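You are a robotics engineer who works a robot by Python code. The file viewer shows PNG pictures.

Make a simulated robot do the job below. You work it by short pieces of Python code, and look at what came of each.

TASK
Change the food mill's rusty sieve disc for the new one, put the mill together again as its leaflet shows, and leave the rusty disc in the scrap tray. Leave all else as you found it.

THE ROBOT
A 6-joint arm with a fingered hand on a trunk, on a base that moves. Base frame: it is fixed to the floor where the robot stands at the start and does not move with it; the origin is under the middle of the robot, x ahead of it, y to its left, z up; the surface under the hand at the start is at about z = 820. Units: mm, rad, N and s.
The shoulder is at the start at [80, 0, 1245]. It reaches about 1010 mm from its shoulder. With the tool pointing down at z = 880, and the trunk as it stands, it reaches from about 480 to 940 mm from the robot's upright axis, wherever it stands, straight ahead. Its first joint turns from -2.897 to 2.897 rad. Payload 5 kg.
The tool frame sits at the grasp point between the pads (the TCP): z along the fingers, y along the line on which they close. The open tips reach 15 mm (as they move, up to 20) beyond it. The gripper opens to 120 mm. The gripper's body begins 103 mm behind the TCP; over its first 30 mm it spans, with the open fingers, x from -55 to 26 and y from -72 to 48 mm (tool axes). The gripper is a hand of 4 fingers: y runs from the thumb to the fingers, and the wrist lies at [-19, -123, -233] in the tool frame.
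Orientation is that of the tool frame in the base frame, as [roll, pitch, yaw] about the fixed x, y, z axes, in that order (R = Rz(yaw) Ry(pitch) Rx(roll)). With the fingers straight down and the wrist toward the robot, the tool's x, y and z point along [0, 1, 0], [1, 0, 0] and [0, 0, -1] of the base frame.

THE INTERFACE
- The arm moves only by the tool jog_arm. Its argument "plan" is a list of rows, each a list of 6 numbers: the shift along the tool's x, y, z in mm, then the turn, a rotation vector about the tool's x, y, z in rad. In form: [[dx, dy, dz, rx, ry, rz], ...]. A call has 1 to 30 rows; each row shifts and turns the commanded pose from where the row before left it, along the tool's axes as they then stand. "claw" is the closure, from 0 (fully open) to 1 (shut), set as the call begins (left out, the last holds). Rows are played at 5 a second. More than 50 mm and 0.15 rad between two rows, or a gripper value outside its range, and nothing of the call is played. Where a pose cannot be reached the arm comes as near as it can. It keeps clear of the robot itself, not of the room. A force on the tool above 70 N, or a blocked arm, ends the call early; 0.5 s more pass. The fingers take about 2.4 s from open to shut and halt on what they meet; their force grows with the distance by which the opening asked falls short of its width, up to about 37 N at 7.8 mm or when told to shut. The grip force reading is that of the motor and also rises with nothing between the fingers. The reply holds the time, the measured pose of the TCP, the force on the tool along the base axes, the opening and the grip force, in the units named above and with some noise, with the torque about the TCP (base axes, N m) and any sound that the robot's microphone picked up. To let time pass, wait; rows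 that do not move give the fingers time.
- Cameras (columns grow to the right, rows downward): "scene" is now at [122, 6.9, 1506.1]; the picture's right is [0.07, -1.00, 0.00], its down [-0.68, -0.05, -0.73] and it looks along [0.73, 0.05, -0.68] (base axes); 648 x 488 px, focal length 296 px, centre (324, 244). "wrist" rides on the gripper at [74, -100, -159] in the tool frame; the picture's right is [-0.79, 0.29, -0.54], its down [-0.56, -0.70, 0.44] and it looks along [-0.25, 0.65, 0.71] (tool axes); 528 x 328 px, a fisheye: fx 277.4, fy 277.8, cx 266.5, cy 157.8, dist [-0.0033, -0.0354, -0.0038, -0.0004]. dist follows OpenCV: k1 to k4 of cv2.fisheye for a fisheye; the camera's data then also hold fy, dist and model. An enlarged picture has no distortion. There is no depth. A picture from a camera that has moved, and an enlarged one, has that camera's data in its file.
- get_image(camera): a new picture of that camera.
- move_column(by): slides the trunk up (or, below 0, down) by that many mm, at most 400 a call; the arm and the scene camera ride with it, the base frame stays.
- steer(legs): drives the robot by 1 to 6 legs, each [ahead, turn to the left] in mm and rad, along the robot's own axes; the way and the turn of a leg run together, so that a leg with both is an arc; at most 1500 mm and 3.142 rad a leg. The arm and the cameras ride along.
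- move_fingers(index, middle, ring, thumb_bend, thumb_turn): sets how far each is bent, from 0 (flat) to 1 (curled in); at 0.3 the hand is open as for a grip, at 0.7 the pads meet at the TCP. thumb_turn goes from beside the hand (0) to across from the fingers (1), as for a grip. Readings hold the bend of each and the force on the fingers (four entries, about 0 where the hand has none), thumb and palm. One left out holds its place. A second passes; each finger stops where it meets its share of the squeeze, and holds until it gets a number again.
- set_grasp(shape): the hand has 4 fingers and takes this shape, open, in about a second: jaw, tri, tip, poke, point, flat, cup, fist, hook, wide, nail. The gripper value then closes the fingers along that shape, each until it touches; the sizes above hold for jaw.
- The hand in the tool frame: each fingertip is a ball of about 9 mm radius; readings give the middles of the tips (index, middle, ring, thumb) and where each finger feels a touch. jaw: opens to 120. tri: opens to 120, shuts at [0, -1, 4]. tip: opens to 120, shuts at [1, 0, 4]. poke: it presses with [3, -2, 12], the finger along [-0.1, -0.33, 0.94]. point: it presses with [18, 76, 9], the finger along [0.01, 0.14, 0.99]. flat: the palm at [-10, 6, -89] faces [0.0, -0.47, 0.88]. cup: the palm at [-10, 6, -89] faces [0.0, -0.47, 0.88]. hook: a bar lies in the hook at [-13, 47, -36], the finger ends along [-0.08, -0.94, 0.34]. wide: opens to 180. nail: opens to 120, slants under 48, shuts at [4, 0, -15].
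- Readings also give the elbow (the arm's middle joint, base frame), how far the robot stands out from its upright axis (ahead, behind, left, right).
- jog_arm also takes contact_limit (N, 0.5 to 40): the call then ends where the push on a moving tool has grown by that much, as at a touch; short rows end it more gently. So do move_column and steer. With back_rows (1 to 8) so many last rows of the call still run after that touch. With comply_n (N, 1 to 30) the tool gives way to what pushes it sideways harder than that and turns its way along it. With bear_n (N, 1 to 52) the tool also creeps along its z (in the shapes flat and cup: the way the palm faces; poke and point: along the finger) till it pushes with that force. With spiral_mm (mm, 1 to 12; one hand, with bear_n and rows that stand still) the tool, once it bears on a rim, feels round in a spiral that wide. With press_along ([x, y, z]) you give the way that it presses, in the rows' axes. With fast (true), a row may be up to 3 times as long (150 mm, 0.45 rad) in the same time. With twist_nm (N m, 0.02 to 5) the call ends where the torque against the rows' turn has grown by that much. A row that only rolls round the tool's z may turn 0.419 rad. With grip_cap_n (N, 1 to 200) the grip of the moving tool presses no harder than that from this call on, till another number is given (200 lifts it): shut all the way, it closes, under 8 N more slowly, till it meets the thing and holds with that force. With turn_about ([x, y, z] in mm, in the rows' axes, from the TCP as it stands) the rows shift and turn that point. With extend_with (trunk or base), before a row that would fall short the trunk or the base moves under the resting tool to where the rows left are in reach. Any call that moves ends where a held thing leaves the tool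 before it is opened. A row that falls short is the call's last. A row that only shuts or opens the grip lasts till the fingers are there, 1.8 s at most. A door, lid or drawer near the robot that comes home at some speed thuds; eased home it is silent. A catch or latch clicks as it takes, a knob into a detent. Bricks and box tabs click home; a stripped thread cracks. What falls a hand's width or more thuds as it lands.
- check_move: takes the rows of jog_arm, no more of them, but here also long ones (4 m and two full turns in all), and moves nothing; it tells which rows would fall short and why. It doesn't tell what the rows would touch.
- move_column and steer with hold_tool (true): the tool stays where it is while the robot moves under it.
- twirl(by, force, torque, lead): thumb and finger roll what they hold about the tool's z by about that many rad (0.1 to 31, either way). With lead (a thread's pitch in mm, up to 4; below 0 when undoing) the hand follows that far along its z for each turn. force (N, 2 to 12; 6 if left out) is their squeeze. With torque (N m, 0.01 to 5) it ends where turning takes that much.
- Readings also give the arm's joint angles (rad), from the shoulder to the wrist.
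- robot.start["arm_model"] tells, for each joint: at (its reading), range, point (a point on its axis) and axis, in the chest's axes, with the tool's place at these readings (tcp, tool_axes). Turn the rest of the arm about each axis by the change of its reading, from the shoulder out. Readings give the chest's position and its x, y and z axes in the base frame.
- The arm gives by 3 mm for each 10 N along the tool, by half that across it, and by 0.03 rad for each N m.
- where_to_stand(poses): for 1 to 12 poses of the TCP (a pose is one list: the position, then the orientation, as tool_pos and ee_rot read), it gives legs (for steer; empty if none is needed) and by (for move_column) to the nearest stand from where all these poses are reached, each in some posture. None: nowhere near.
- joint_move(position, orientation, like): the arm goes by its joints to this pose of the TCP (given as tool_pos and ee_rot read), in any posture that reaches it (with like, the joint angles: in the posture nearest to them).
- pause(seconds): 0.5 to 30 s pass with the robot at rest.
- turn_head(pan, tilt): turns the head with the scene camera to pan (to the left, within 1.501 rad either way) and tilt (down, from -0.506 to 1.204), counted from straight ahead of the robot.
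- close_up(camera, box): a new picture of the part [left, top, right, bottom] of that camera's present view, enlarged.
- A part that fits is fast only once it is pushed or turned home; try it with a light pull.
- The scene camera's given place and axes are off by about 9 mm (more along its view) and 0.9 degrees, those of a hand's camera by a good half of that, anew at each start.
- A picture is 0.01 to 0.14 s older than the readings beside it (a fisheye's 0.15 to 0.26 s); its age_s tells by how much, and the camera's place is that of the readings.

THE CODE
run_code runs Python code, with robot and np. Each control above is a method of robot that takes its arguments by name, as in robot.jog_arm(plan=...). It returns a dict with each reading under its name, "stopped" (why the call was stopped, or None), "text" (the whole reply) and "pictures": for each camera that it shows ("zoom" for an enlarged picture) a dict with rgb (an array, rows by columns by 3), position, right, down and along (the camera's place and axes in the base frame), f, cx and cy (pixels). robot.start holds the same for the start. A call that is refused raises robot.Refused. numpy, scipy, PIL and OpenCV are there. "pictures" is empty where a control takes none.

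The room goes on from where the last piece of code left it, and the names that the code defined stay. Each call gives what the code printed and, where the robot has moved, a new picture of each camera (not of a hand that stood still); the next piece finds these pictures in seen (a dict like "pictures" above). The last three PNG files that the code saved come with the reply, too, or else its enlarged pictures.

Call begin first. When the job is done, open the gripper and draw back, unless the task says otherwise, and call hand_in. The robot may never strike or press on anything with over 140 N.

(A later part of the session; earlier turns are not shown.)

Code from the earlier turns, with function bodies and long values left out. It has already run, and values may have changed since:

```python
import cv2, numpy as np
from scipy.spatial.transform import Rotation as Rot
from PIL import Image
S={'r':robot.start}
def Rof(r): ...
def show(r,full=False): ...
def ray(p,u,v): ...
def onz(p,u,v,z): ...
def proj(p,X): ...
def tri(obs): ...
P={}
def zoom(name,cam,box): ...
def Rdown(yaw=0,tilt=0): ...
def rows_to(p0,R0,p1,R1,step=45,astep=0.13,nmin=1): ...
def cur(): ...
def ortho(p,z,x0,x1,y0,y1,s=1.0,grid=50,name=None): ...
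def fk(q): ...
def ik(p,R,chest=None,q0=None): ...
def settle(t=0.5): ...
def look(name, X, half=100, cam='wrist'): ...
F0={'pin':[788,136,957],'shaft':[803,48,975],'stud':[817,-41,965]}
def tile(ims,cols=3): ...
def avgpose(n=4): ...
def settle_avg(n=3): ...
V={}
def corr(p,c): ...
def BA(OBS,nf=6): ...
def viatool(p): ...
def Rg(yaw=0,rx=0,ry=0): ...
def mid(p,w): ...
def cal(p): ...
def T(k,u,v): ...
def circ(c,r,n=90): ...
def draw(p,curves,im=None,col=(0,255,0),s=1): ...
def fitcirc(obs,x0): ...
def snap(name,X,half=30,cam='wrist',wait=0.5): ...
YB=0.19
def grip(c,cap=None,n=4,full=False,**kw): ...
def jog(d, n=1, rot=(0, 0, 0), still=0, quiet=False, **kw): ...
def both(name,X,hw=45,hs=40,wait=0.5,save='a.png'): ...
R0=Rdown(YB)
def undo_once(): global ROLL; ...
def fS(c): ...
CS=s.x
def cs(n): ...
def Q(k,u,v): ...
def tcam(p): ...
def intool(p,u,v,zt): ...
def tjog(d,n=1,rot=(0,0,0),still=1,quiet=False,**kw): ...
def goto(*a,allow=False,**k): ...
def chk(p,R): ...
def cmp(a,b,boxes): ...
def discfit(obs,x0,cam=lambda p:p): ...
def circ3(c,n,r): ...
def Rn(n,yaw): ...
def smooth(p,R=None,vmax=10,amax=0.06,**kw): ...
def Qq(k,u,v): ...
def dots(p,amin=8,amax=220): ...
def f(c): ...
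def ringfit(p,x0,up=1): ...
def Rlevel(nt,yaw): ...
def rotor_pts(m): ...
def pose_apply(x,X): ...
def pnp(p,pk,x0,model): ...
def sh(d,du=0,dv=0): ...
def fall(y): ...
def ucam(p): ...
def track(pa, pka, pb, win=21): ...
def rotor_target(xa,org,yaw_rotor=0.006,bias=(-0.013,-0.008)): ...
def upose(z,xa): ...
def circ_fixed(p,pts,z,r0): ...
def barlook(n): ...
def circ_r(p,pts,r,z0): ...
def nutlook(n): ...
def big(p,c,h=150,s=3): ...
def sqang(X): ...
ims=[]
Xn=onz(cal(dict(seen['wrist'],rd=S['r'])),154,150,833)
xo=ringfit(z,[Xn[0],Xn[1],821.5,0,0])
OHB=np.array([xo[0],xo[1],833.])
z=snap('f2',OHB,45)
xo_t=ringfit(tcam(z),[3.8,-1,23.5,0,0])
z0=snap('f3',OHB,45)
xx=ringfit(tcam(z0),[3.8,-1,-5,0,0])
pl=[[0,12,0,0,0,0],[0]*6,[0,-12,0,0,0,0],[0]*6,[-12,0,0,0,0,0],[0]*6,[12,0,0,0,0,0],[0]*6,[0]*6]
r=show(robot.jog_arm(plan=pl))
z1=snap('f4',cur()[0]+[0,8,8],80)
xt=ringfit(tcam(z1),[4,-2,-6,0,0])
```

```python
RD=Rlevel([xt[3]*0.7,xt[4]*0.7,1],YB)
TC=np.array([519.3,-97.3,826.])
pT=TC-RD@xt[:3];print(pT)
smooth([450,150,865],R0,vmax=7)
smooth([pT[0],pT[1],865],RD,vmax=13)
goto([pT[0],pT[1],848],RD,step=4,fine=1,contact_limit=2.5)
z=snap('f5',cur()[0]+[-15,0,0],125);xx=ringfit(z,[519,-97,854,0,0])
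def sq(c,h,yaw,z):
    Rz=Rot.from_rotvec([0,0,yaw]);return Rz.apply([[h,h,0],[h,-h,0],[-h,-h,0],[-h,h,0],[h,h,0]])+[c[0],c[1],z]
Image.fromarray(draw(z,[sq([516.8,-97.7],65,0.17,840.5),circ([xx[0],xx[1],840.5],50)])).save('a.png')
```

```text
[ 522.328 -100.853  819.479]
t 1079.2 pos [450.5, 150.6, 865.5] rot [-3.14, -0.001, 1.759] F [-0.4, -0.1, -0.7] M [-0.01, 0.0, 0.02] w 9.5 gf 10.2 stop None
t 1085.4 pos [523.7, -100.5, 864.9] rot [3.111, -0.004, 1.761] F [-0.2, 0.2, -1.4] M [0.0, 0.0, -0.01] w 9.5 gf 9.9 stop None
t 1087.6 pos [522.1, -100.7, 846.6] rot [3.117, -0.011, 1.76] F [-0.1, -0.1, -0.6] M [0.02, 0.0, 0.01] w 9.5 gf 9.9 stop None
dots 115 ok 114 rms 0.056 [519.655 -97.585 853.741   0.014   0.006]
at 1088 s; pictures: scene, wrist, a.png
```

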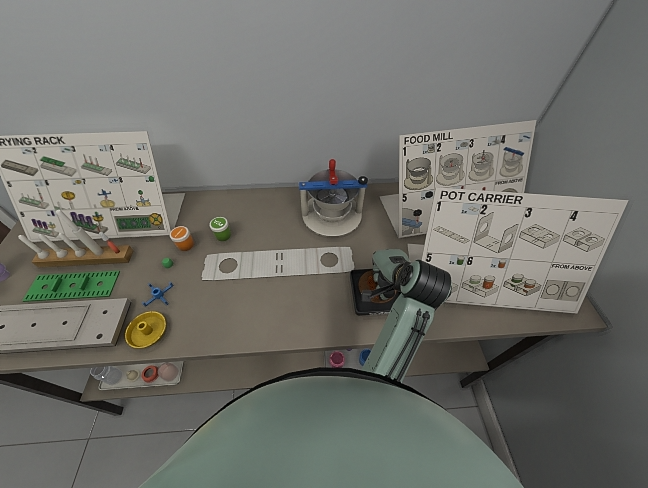

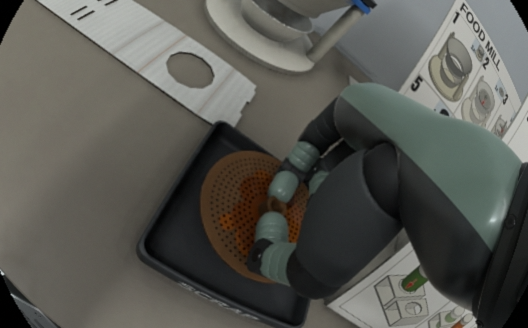

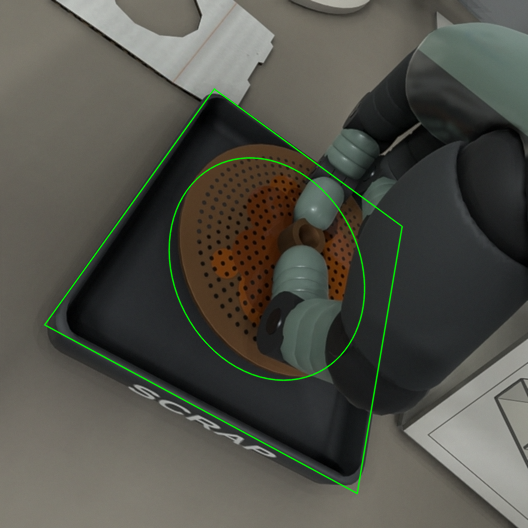

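```python
r=jog([0,0,-18],6,contact_limit=2.5)
if not r['stopped']: r=jog([0,0,-16],16,contact_limit=2.0)
z=snap('f6',cur()[0]+[-15,0,0],125);xx=ringfit(z,[519,-97,825,0,0]);print(S['r']['mean force'],S['r']['touch'])
```

```text
t 1089.7 pos [523.6, -102.1, 832.3] rot [3.115, -0.008, 1.761] F [0.8, 0.4, -0.3] M [-0.04, 0.01, 0.01] w 9.5 gf 9.6 stop None
t 1093.0 pos [524.5, -101.0, 819.8] rot [3.115, -0.008, 1.761] F [1.1, -0.9, 0.4] M [-0.01, -0.03, 0.0] w 10.0 gf 10.3 stop stopped in row 14: the force on the tool changed by as much as was asked; the commanded pose now lies on the row's line, as far along as the tool got
dots 112 ok 110 rms 0.061 [521.504 -97.363 826.088  -0.004  -0.001]
[-0.32, -0.3, 0.42] [[3.9, 5.4, -12.8], None, None, [3.0, -9.4, -18.1]]
at 1093 s; pictures: scene, wrist, 1100_zoom.png
```

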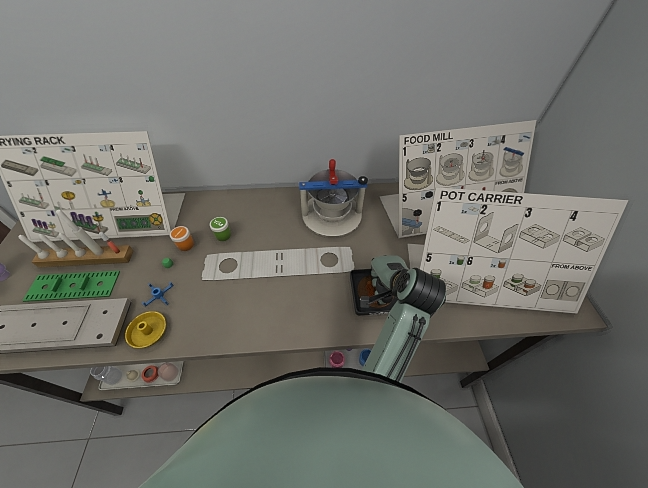

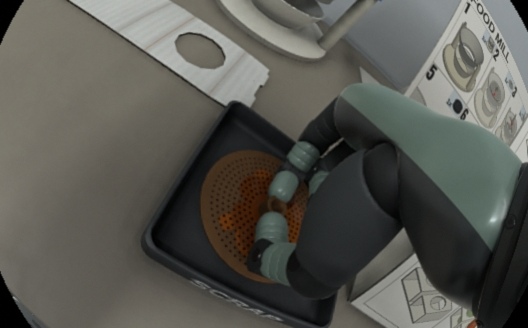

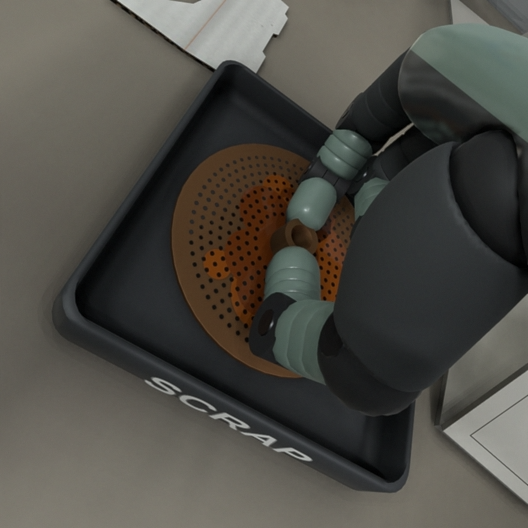

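```python
r=grip(0.8,n=4)
r=jog([0,0,25],7,contact_limit=3);assert not r['stopped']
goto([530,-70,910],R0,quiet=True,step=20)
goto([640,20,1000],R0,quiet=True)
S['r']=robot.set_grasp(shape='jaw');grip(0.0,cap=200,n=2)
goto([700,-10,1050],Rdown(0),quiet=True)
goto(V[0][0],Rdown(0),fine=1,quiet=True);settle(0.6)
ims=[P['v0'+n]['rgb'] for n in F0]+[snap('g'+n,X,30,wait=0)['rgb'] for n,X in F0.items()]
Image.fromarray(tile(ims,3)).save('a.png')
z=snap('gm',[793,48,940],85,wait=0);ringfit(z,[792.5,48.4,896,0,0])
Image.fromarray(z['rgb']).save('b.png')
```

```text
t 1095.6 pos [524.6, -100.9, 819.7] rot [3.115, -0.008, 1.761] F [-0.4, 0.5, 1.1] M [-0.01, 0.01, 0.0] w 23.8 gf 0.0 stop None
tips [[4.1, 19.9, -14.5], [-12.0, -5.6, -56.5], [-33.2, -8.5, -65.9], [2.6, -20.9, -16.7]] ff [0.5, 0.1, 0.1, 0.0, 0.2, 0.0]
t 1097.3 pos [523.5, -101.8, 844.3] rot [3.115, -0.008, 1.761] F [-0.9, 0.0, 1.1] M [-0.04, 0.0, -0.02] w 23.9 gf 0.0 stop None
t 1101.5 pos [639.3, 21.0, 999.6] rot [-3.141, 0.002, 1.758] F [0.4, 0.1, 0.7] M [0.03, 0.01, 0.04] w 114.6 gf 0.0 stop None
tips [[8.4, 67.2, 4.3], [-15.4, 69.0, 4.6], [-36.3, 71.0, 0.0], [-0.3, -69.9, 1.9]] ff [0.0, 0.0, 0.0, 0.0, 0.0, 0.1]
dots 29 ok 29 rms 0.04 [792.881  50.186 894.841  -0.026  -0.012]
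at 1105 s; pictures: scene, wrist, a.png, b.png
```

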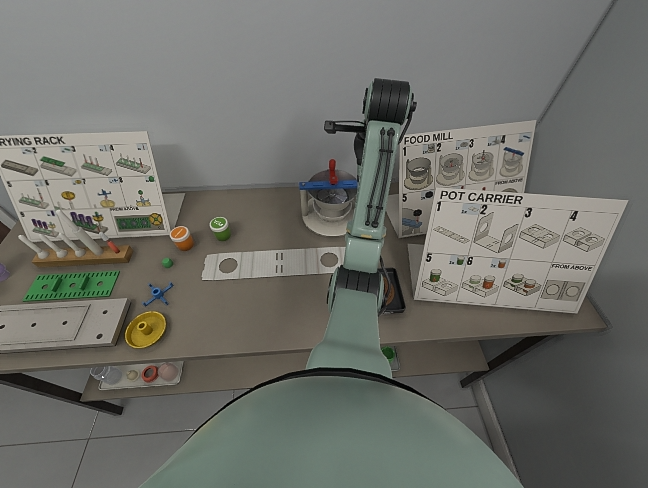

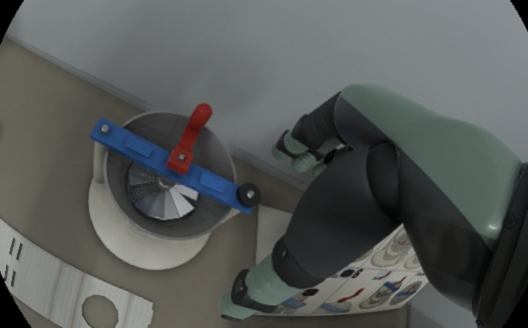

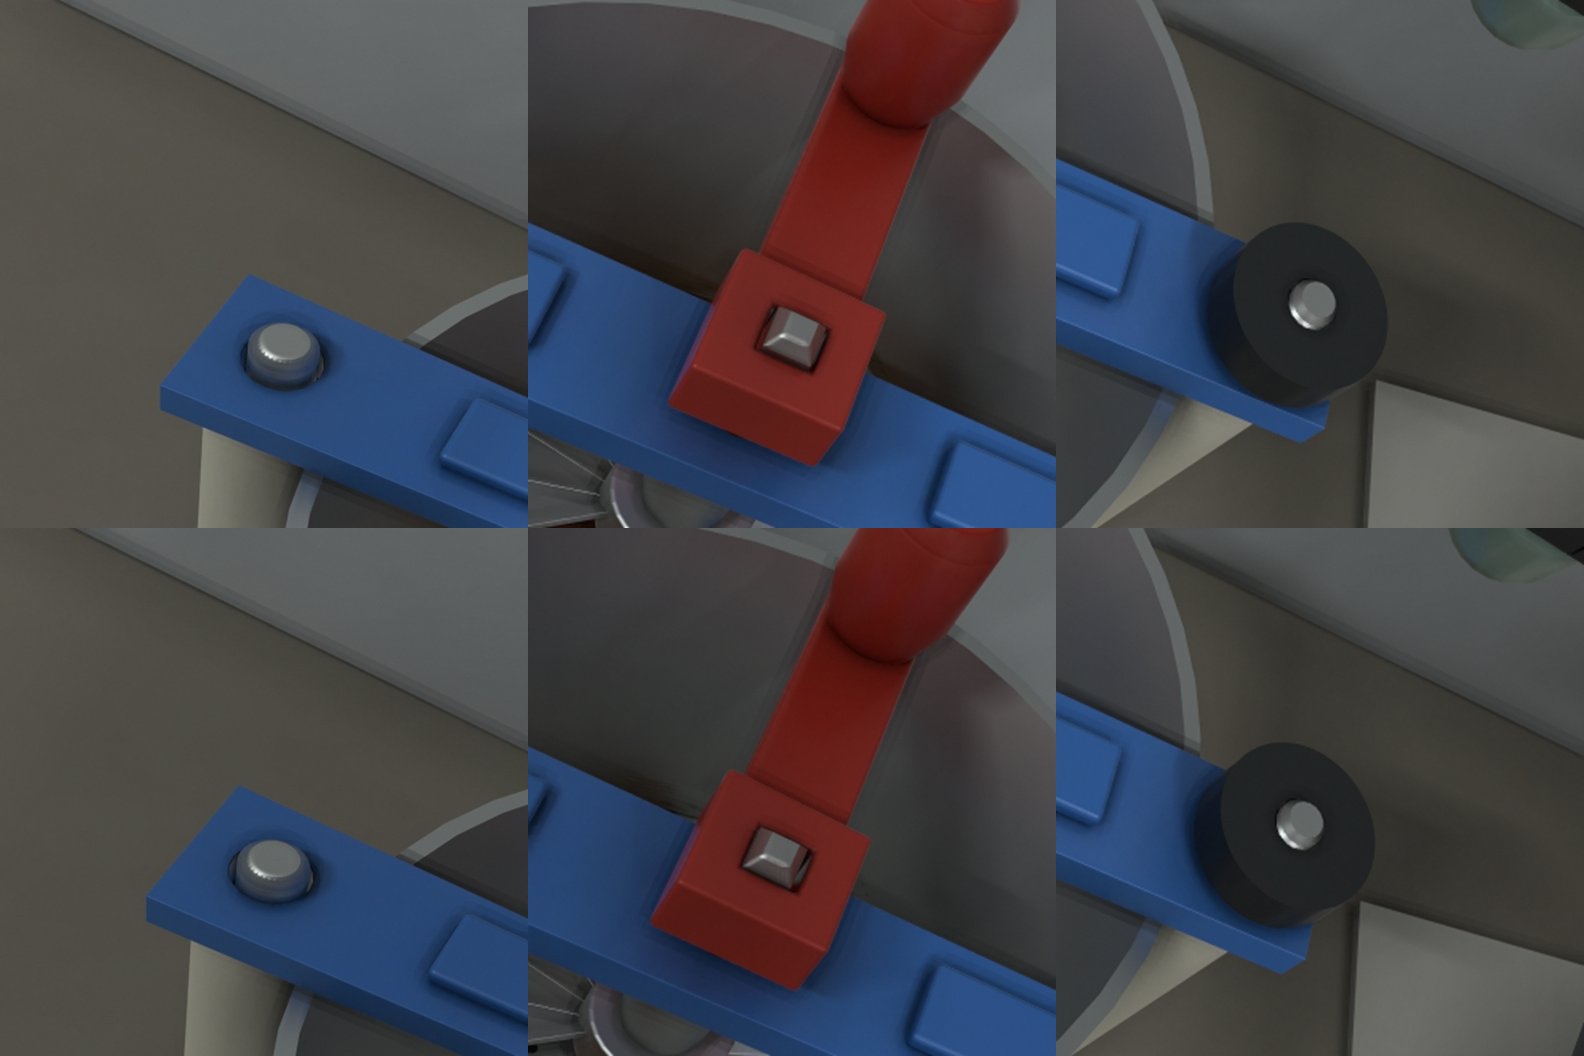

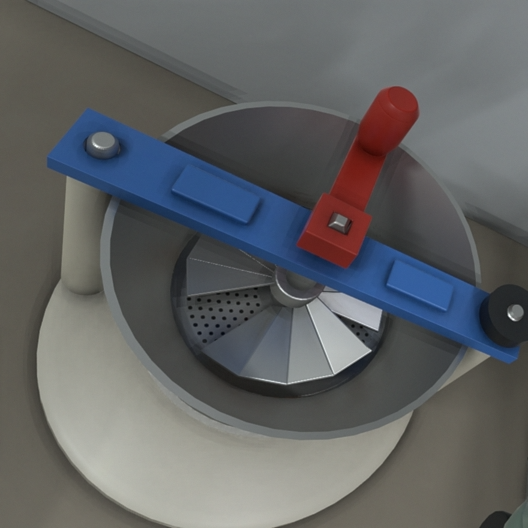

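```python
r=show(robot.move_column(by=100))
goto([620,200,1090],Rdown(0.19),quiet=True)
settle(2)
z=snap('end1',[525,-100,830],45,'scene');z2=snap('end2',[793,48,920],45,'scene',wait=0)
a=P['c0_full'] if False else P['k1s_full'];b=P['end1_full']
Image.fromarray(tile([cv2.resize(P['k4s_full']['rgb'][130:440],None,fx=2,fy=2),cv2.resize(b['rgb'][130:440],None,fx=2,fy=2)],1)).save('a.png')
Image.fromarray(tile([z['rgb'],z2['rgb']],2)).save('b.png');show(S['r'])
```

```text
t 1106.4 pos [741.4, -27.9, 1152.8] rot [3.142, 0.002, 1.572] F [-0.3, 0.1, -0.2] M [0.04, 0.02, 0.0] w 114.6 gf 0.1 stop None
t 1110.5 pos [619.4, 198.1, 1090.9] rot [3.139, 0.0, 1.759] F [0.5, 0.1, 1.6] M [0.02, 0.02, -0.02] w 114.6 gf 0.1 stop None
at 1110 s; pictures: scene, wrist, a.png, b.png
```

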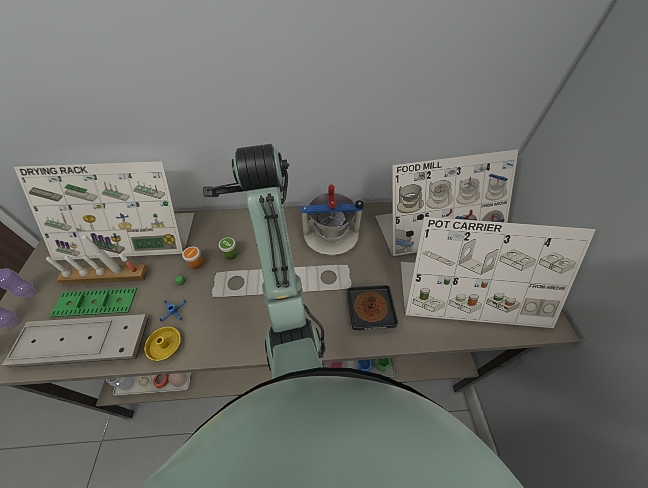

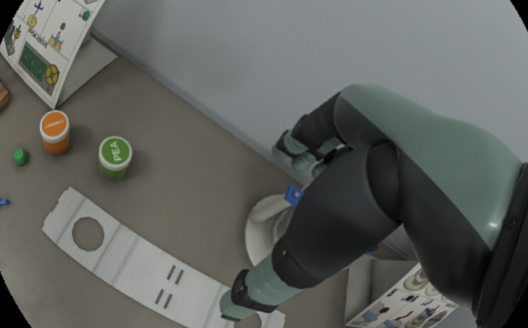

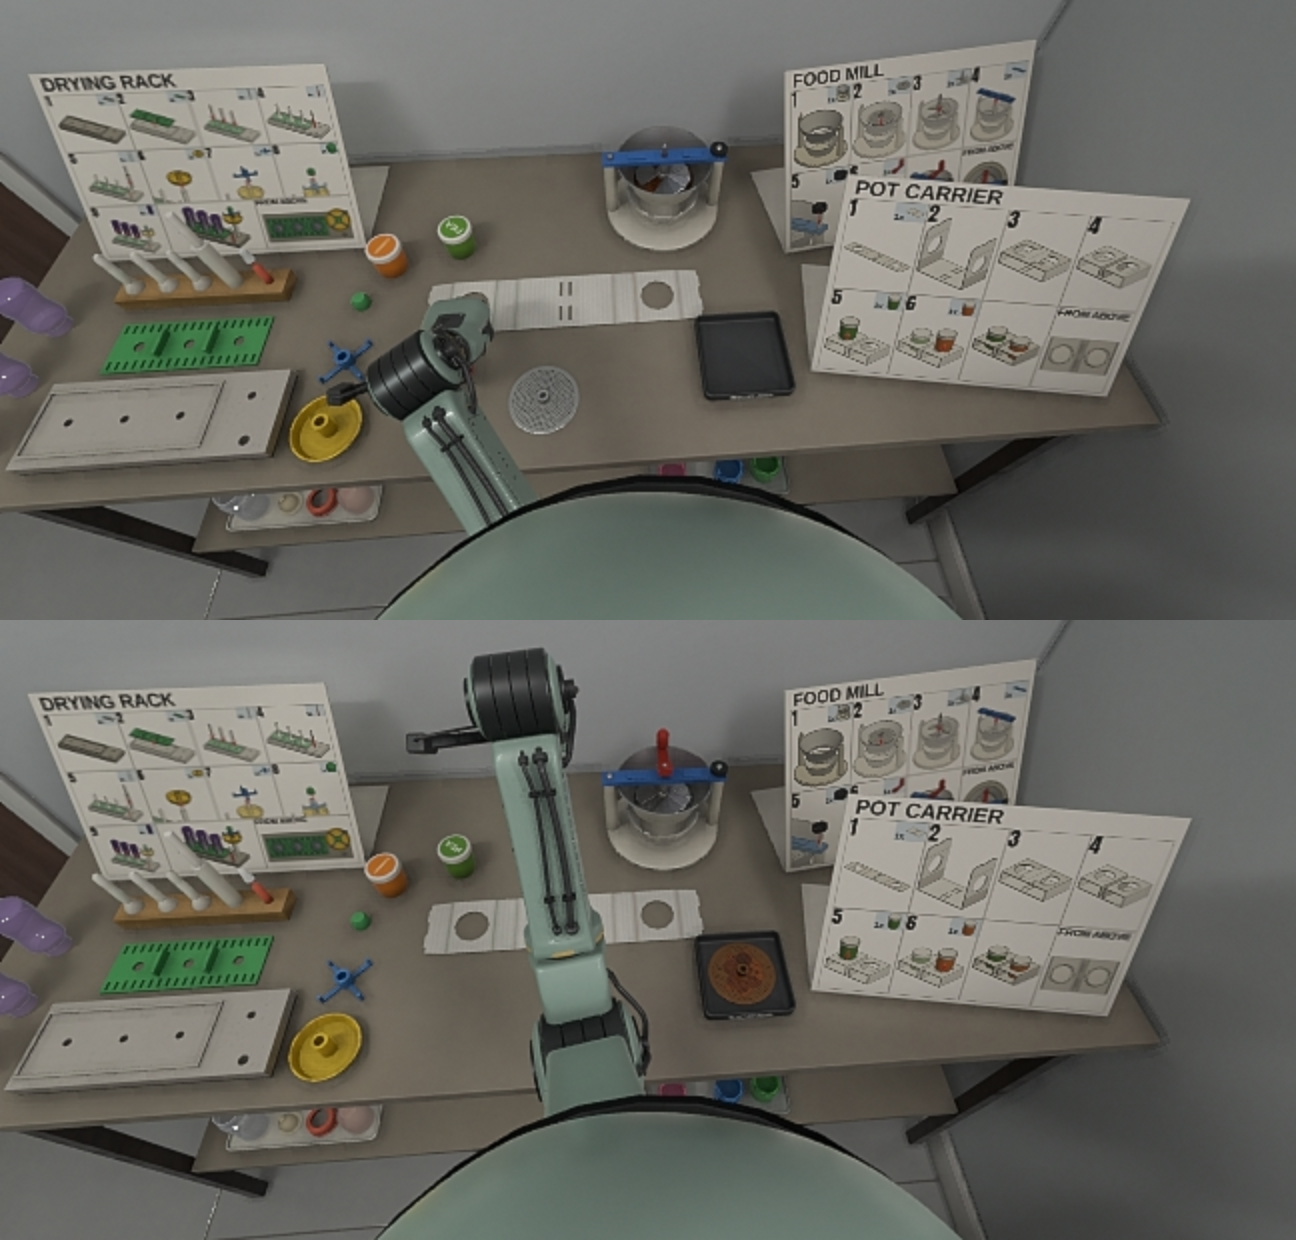

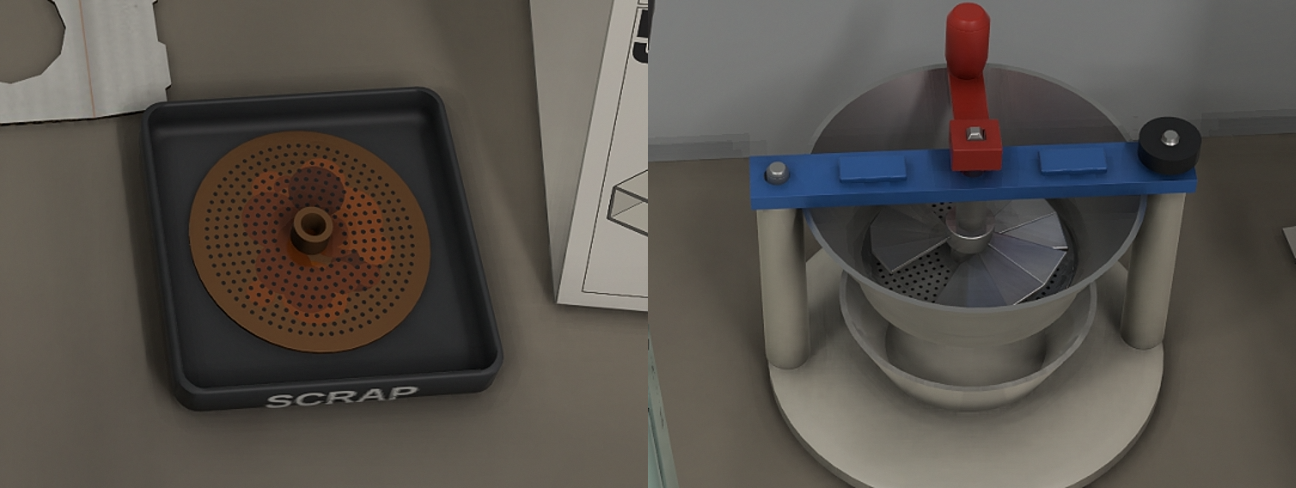

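Request:
hand_in()

```text
Handed in.
```

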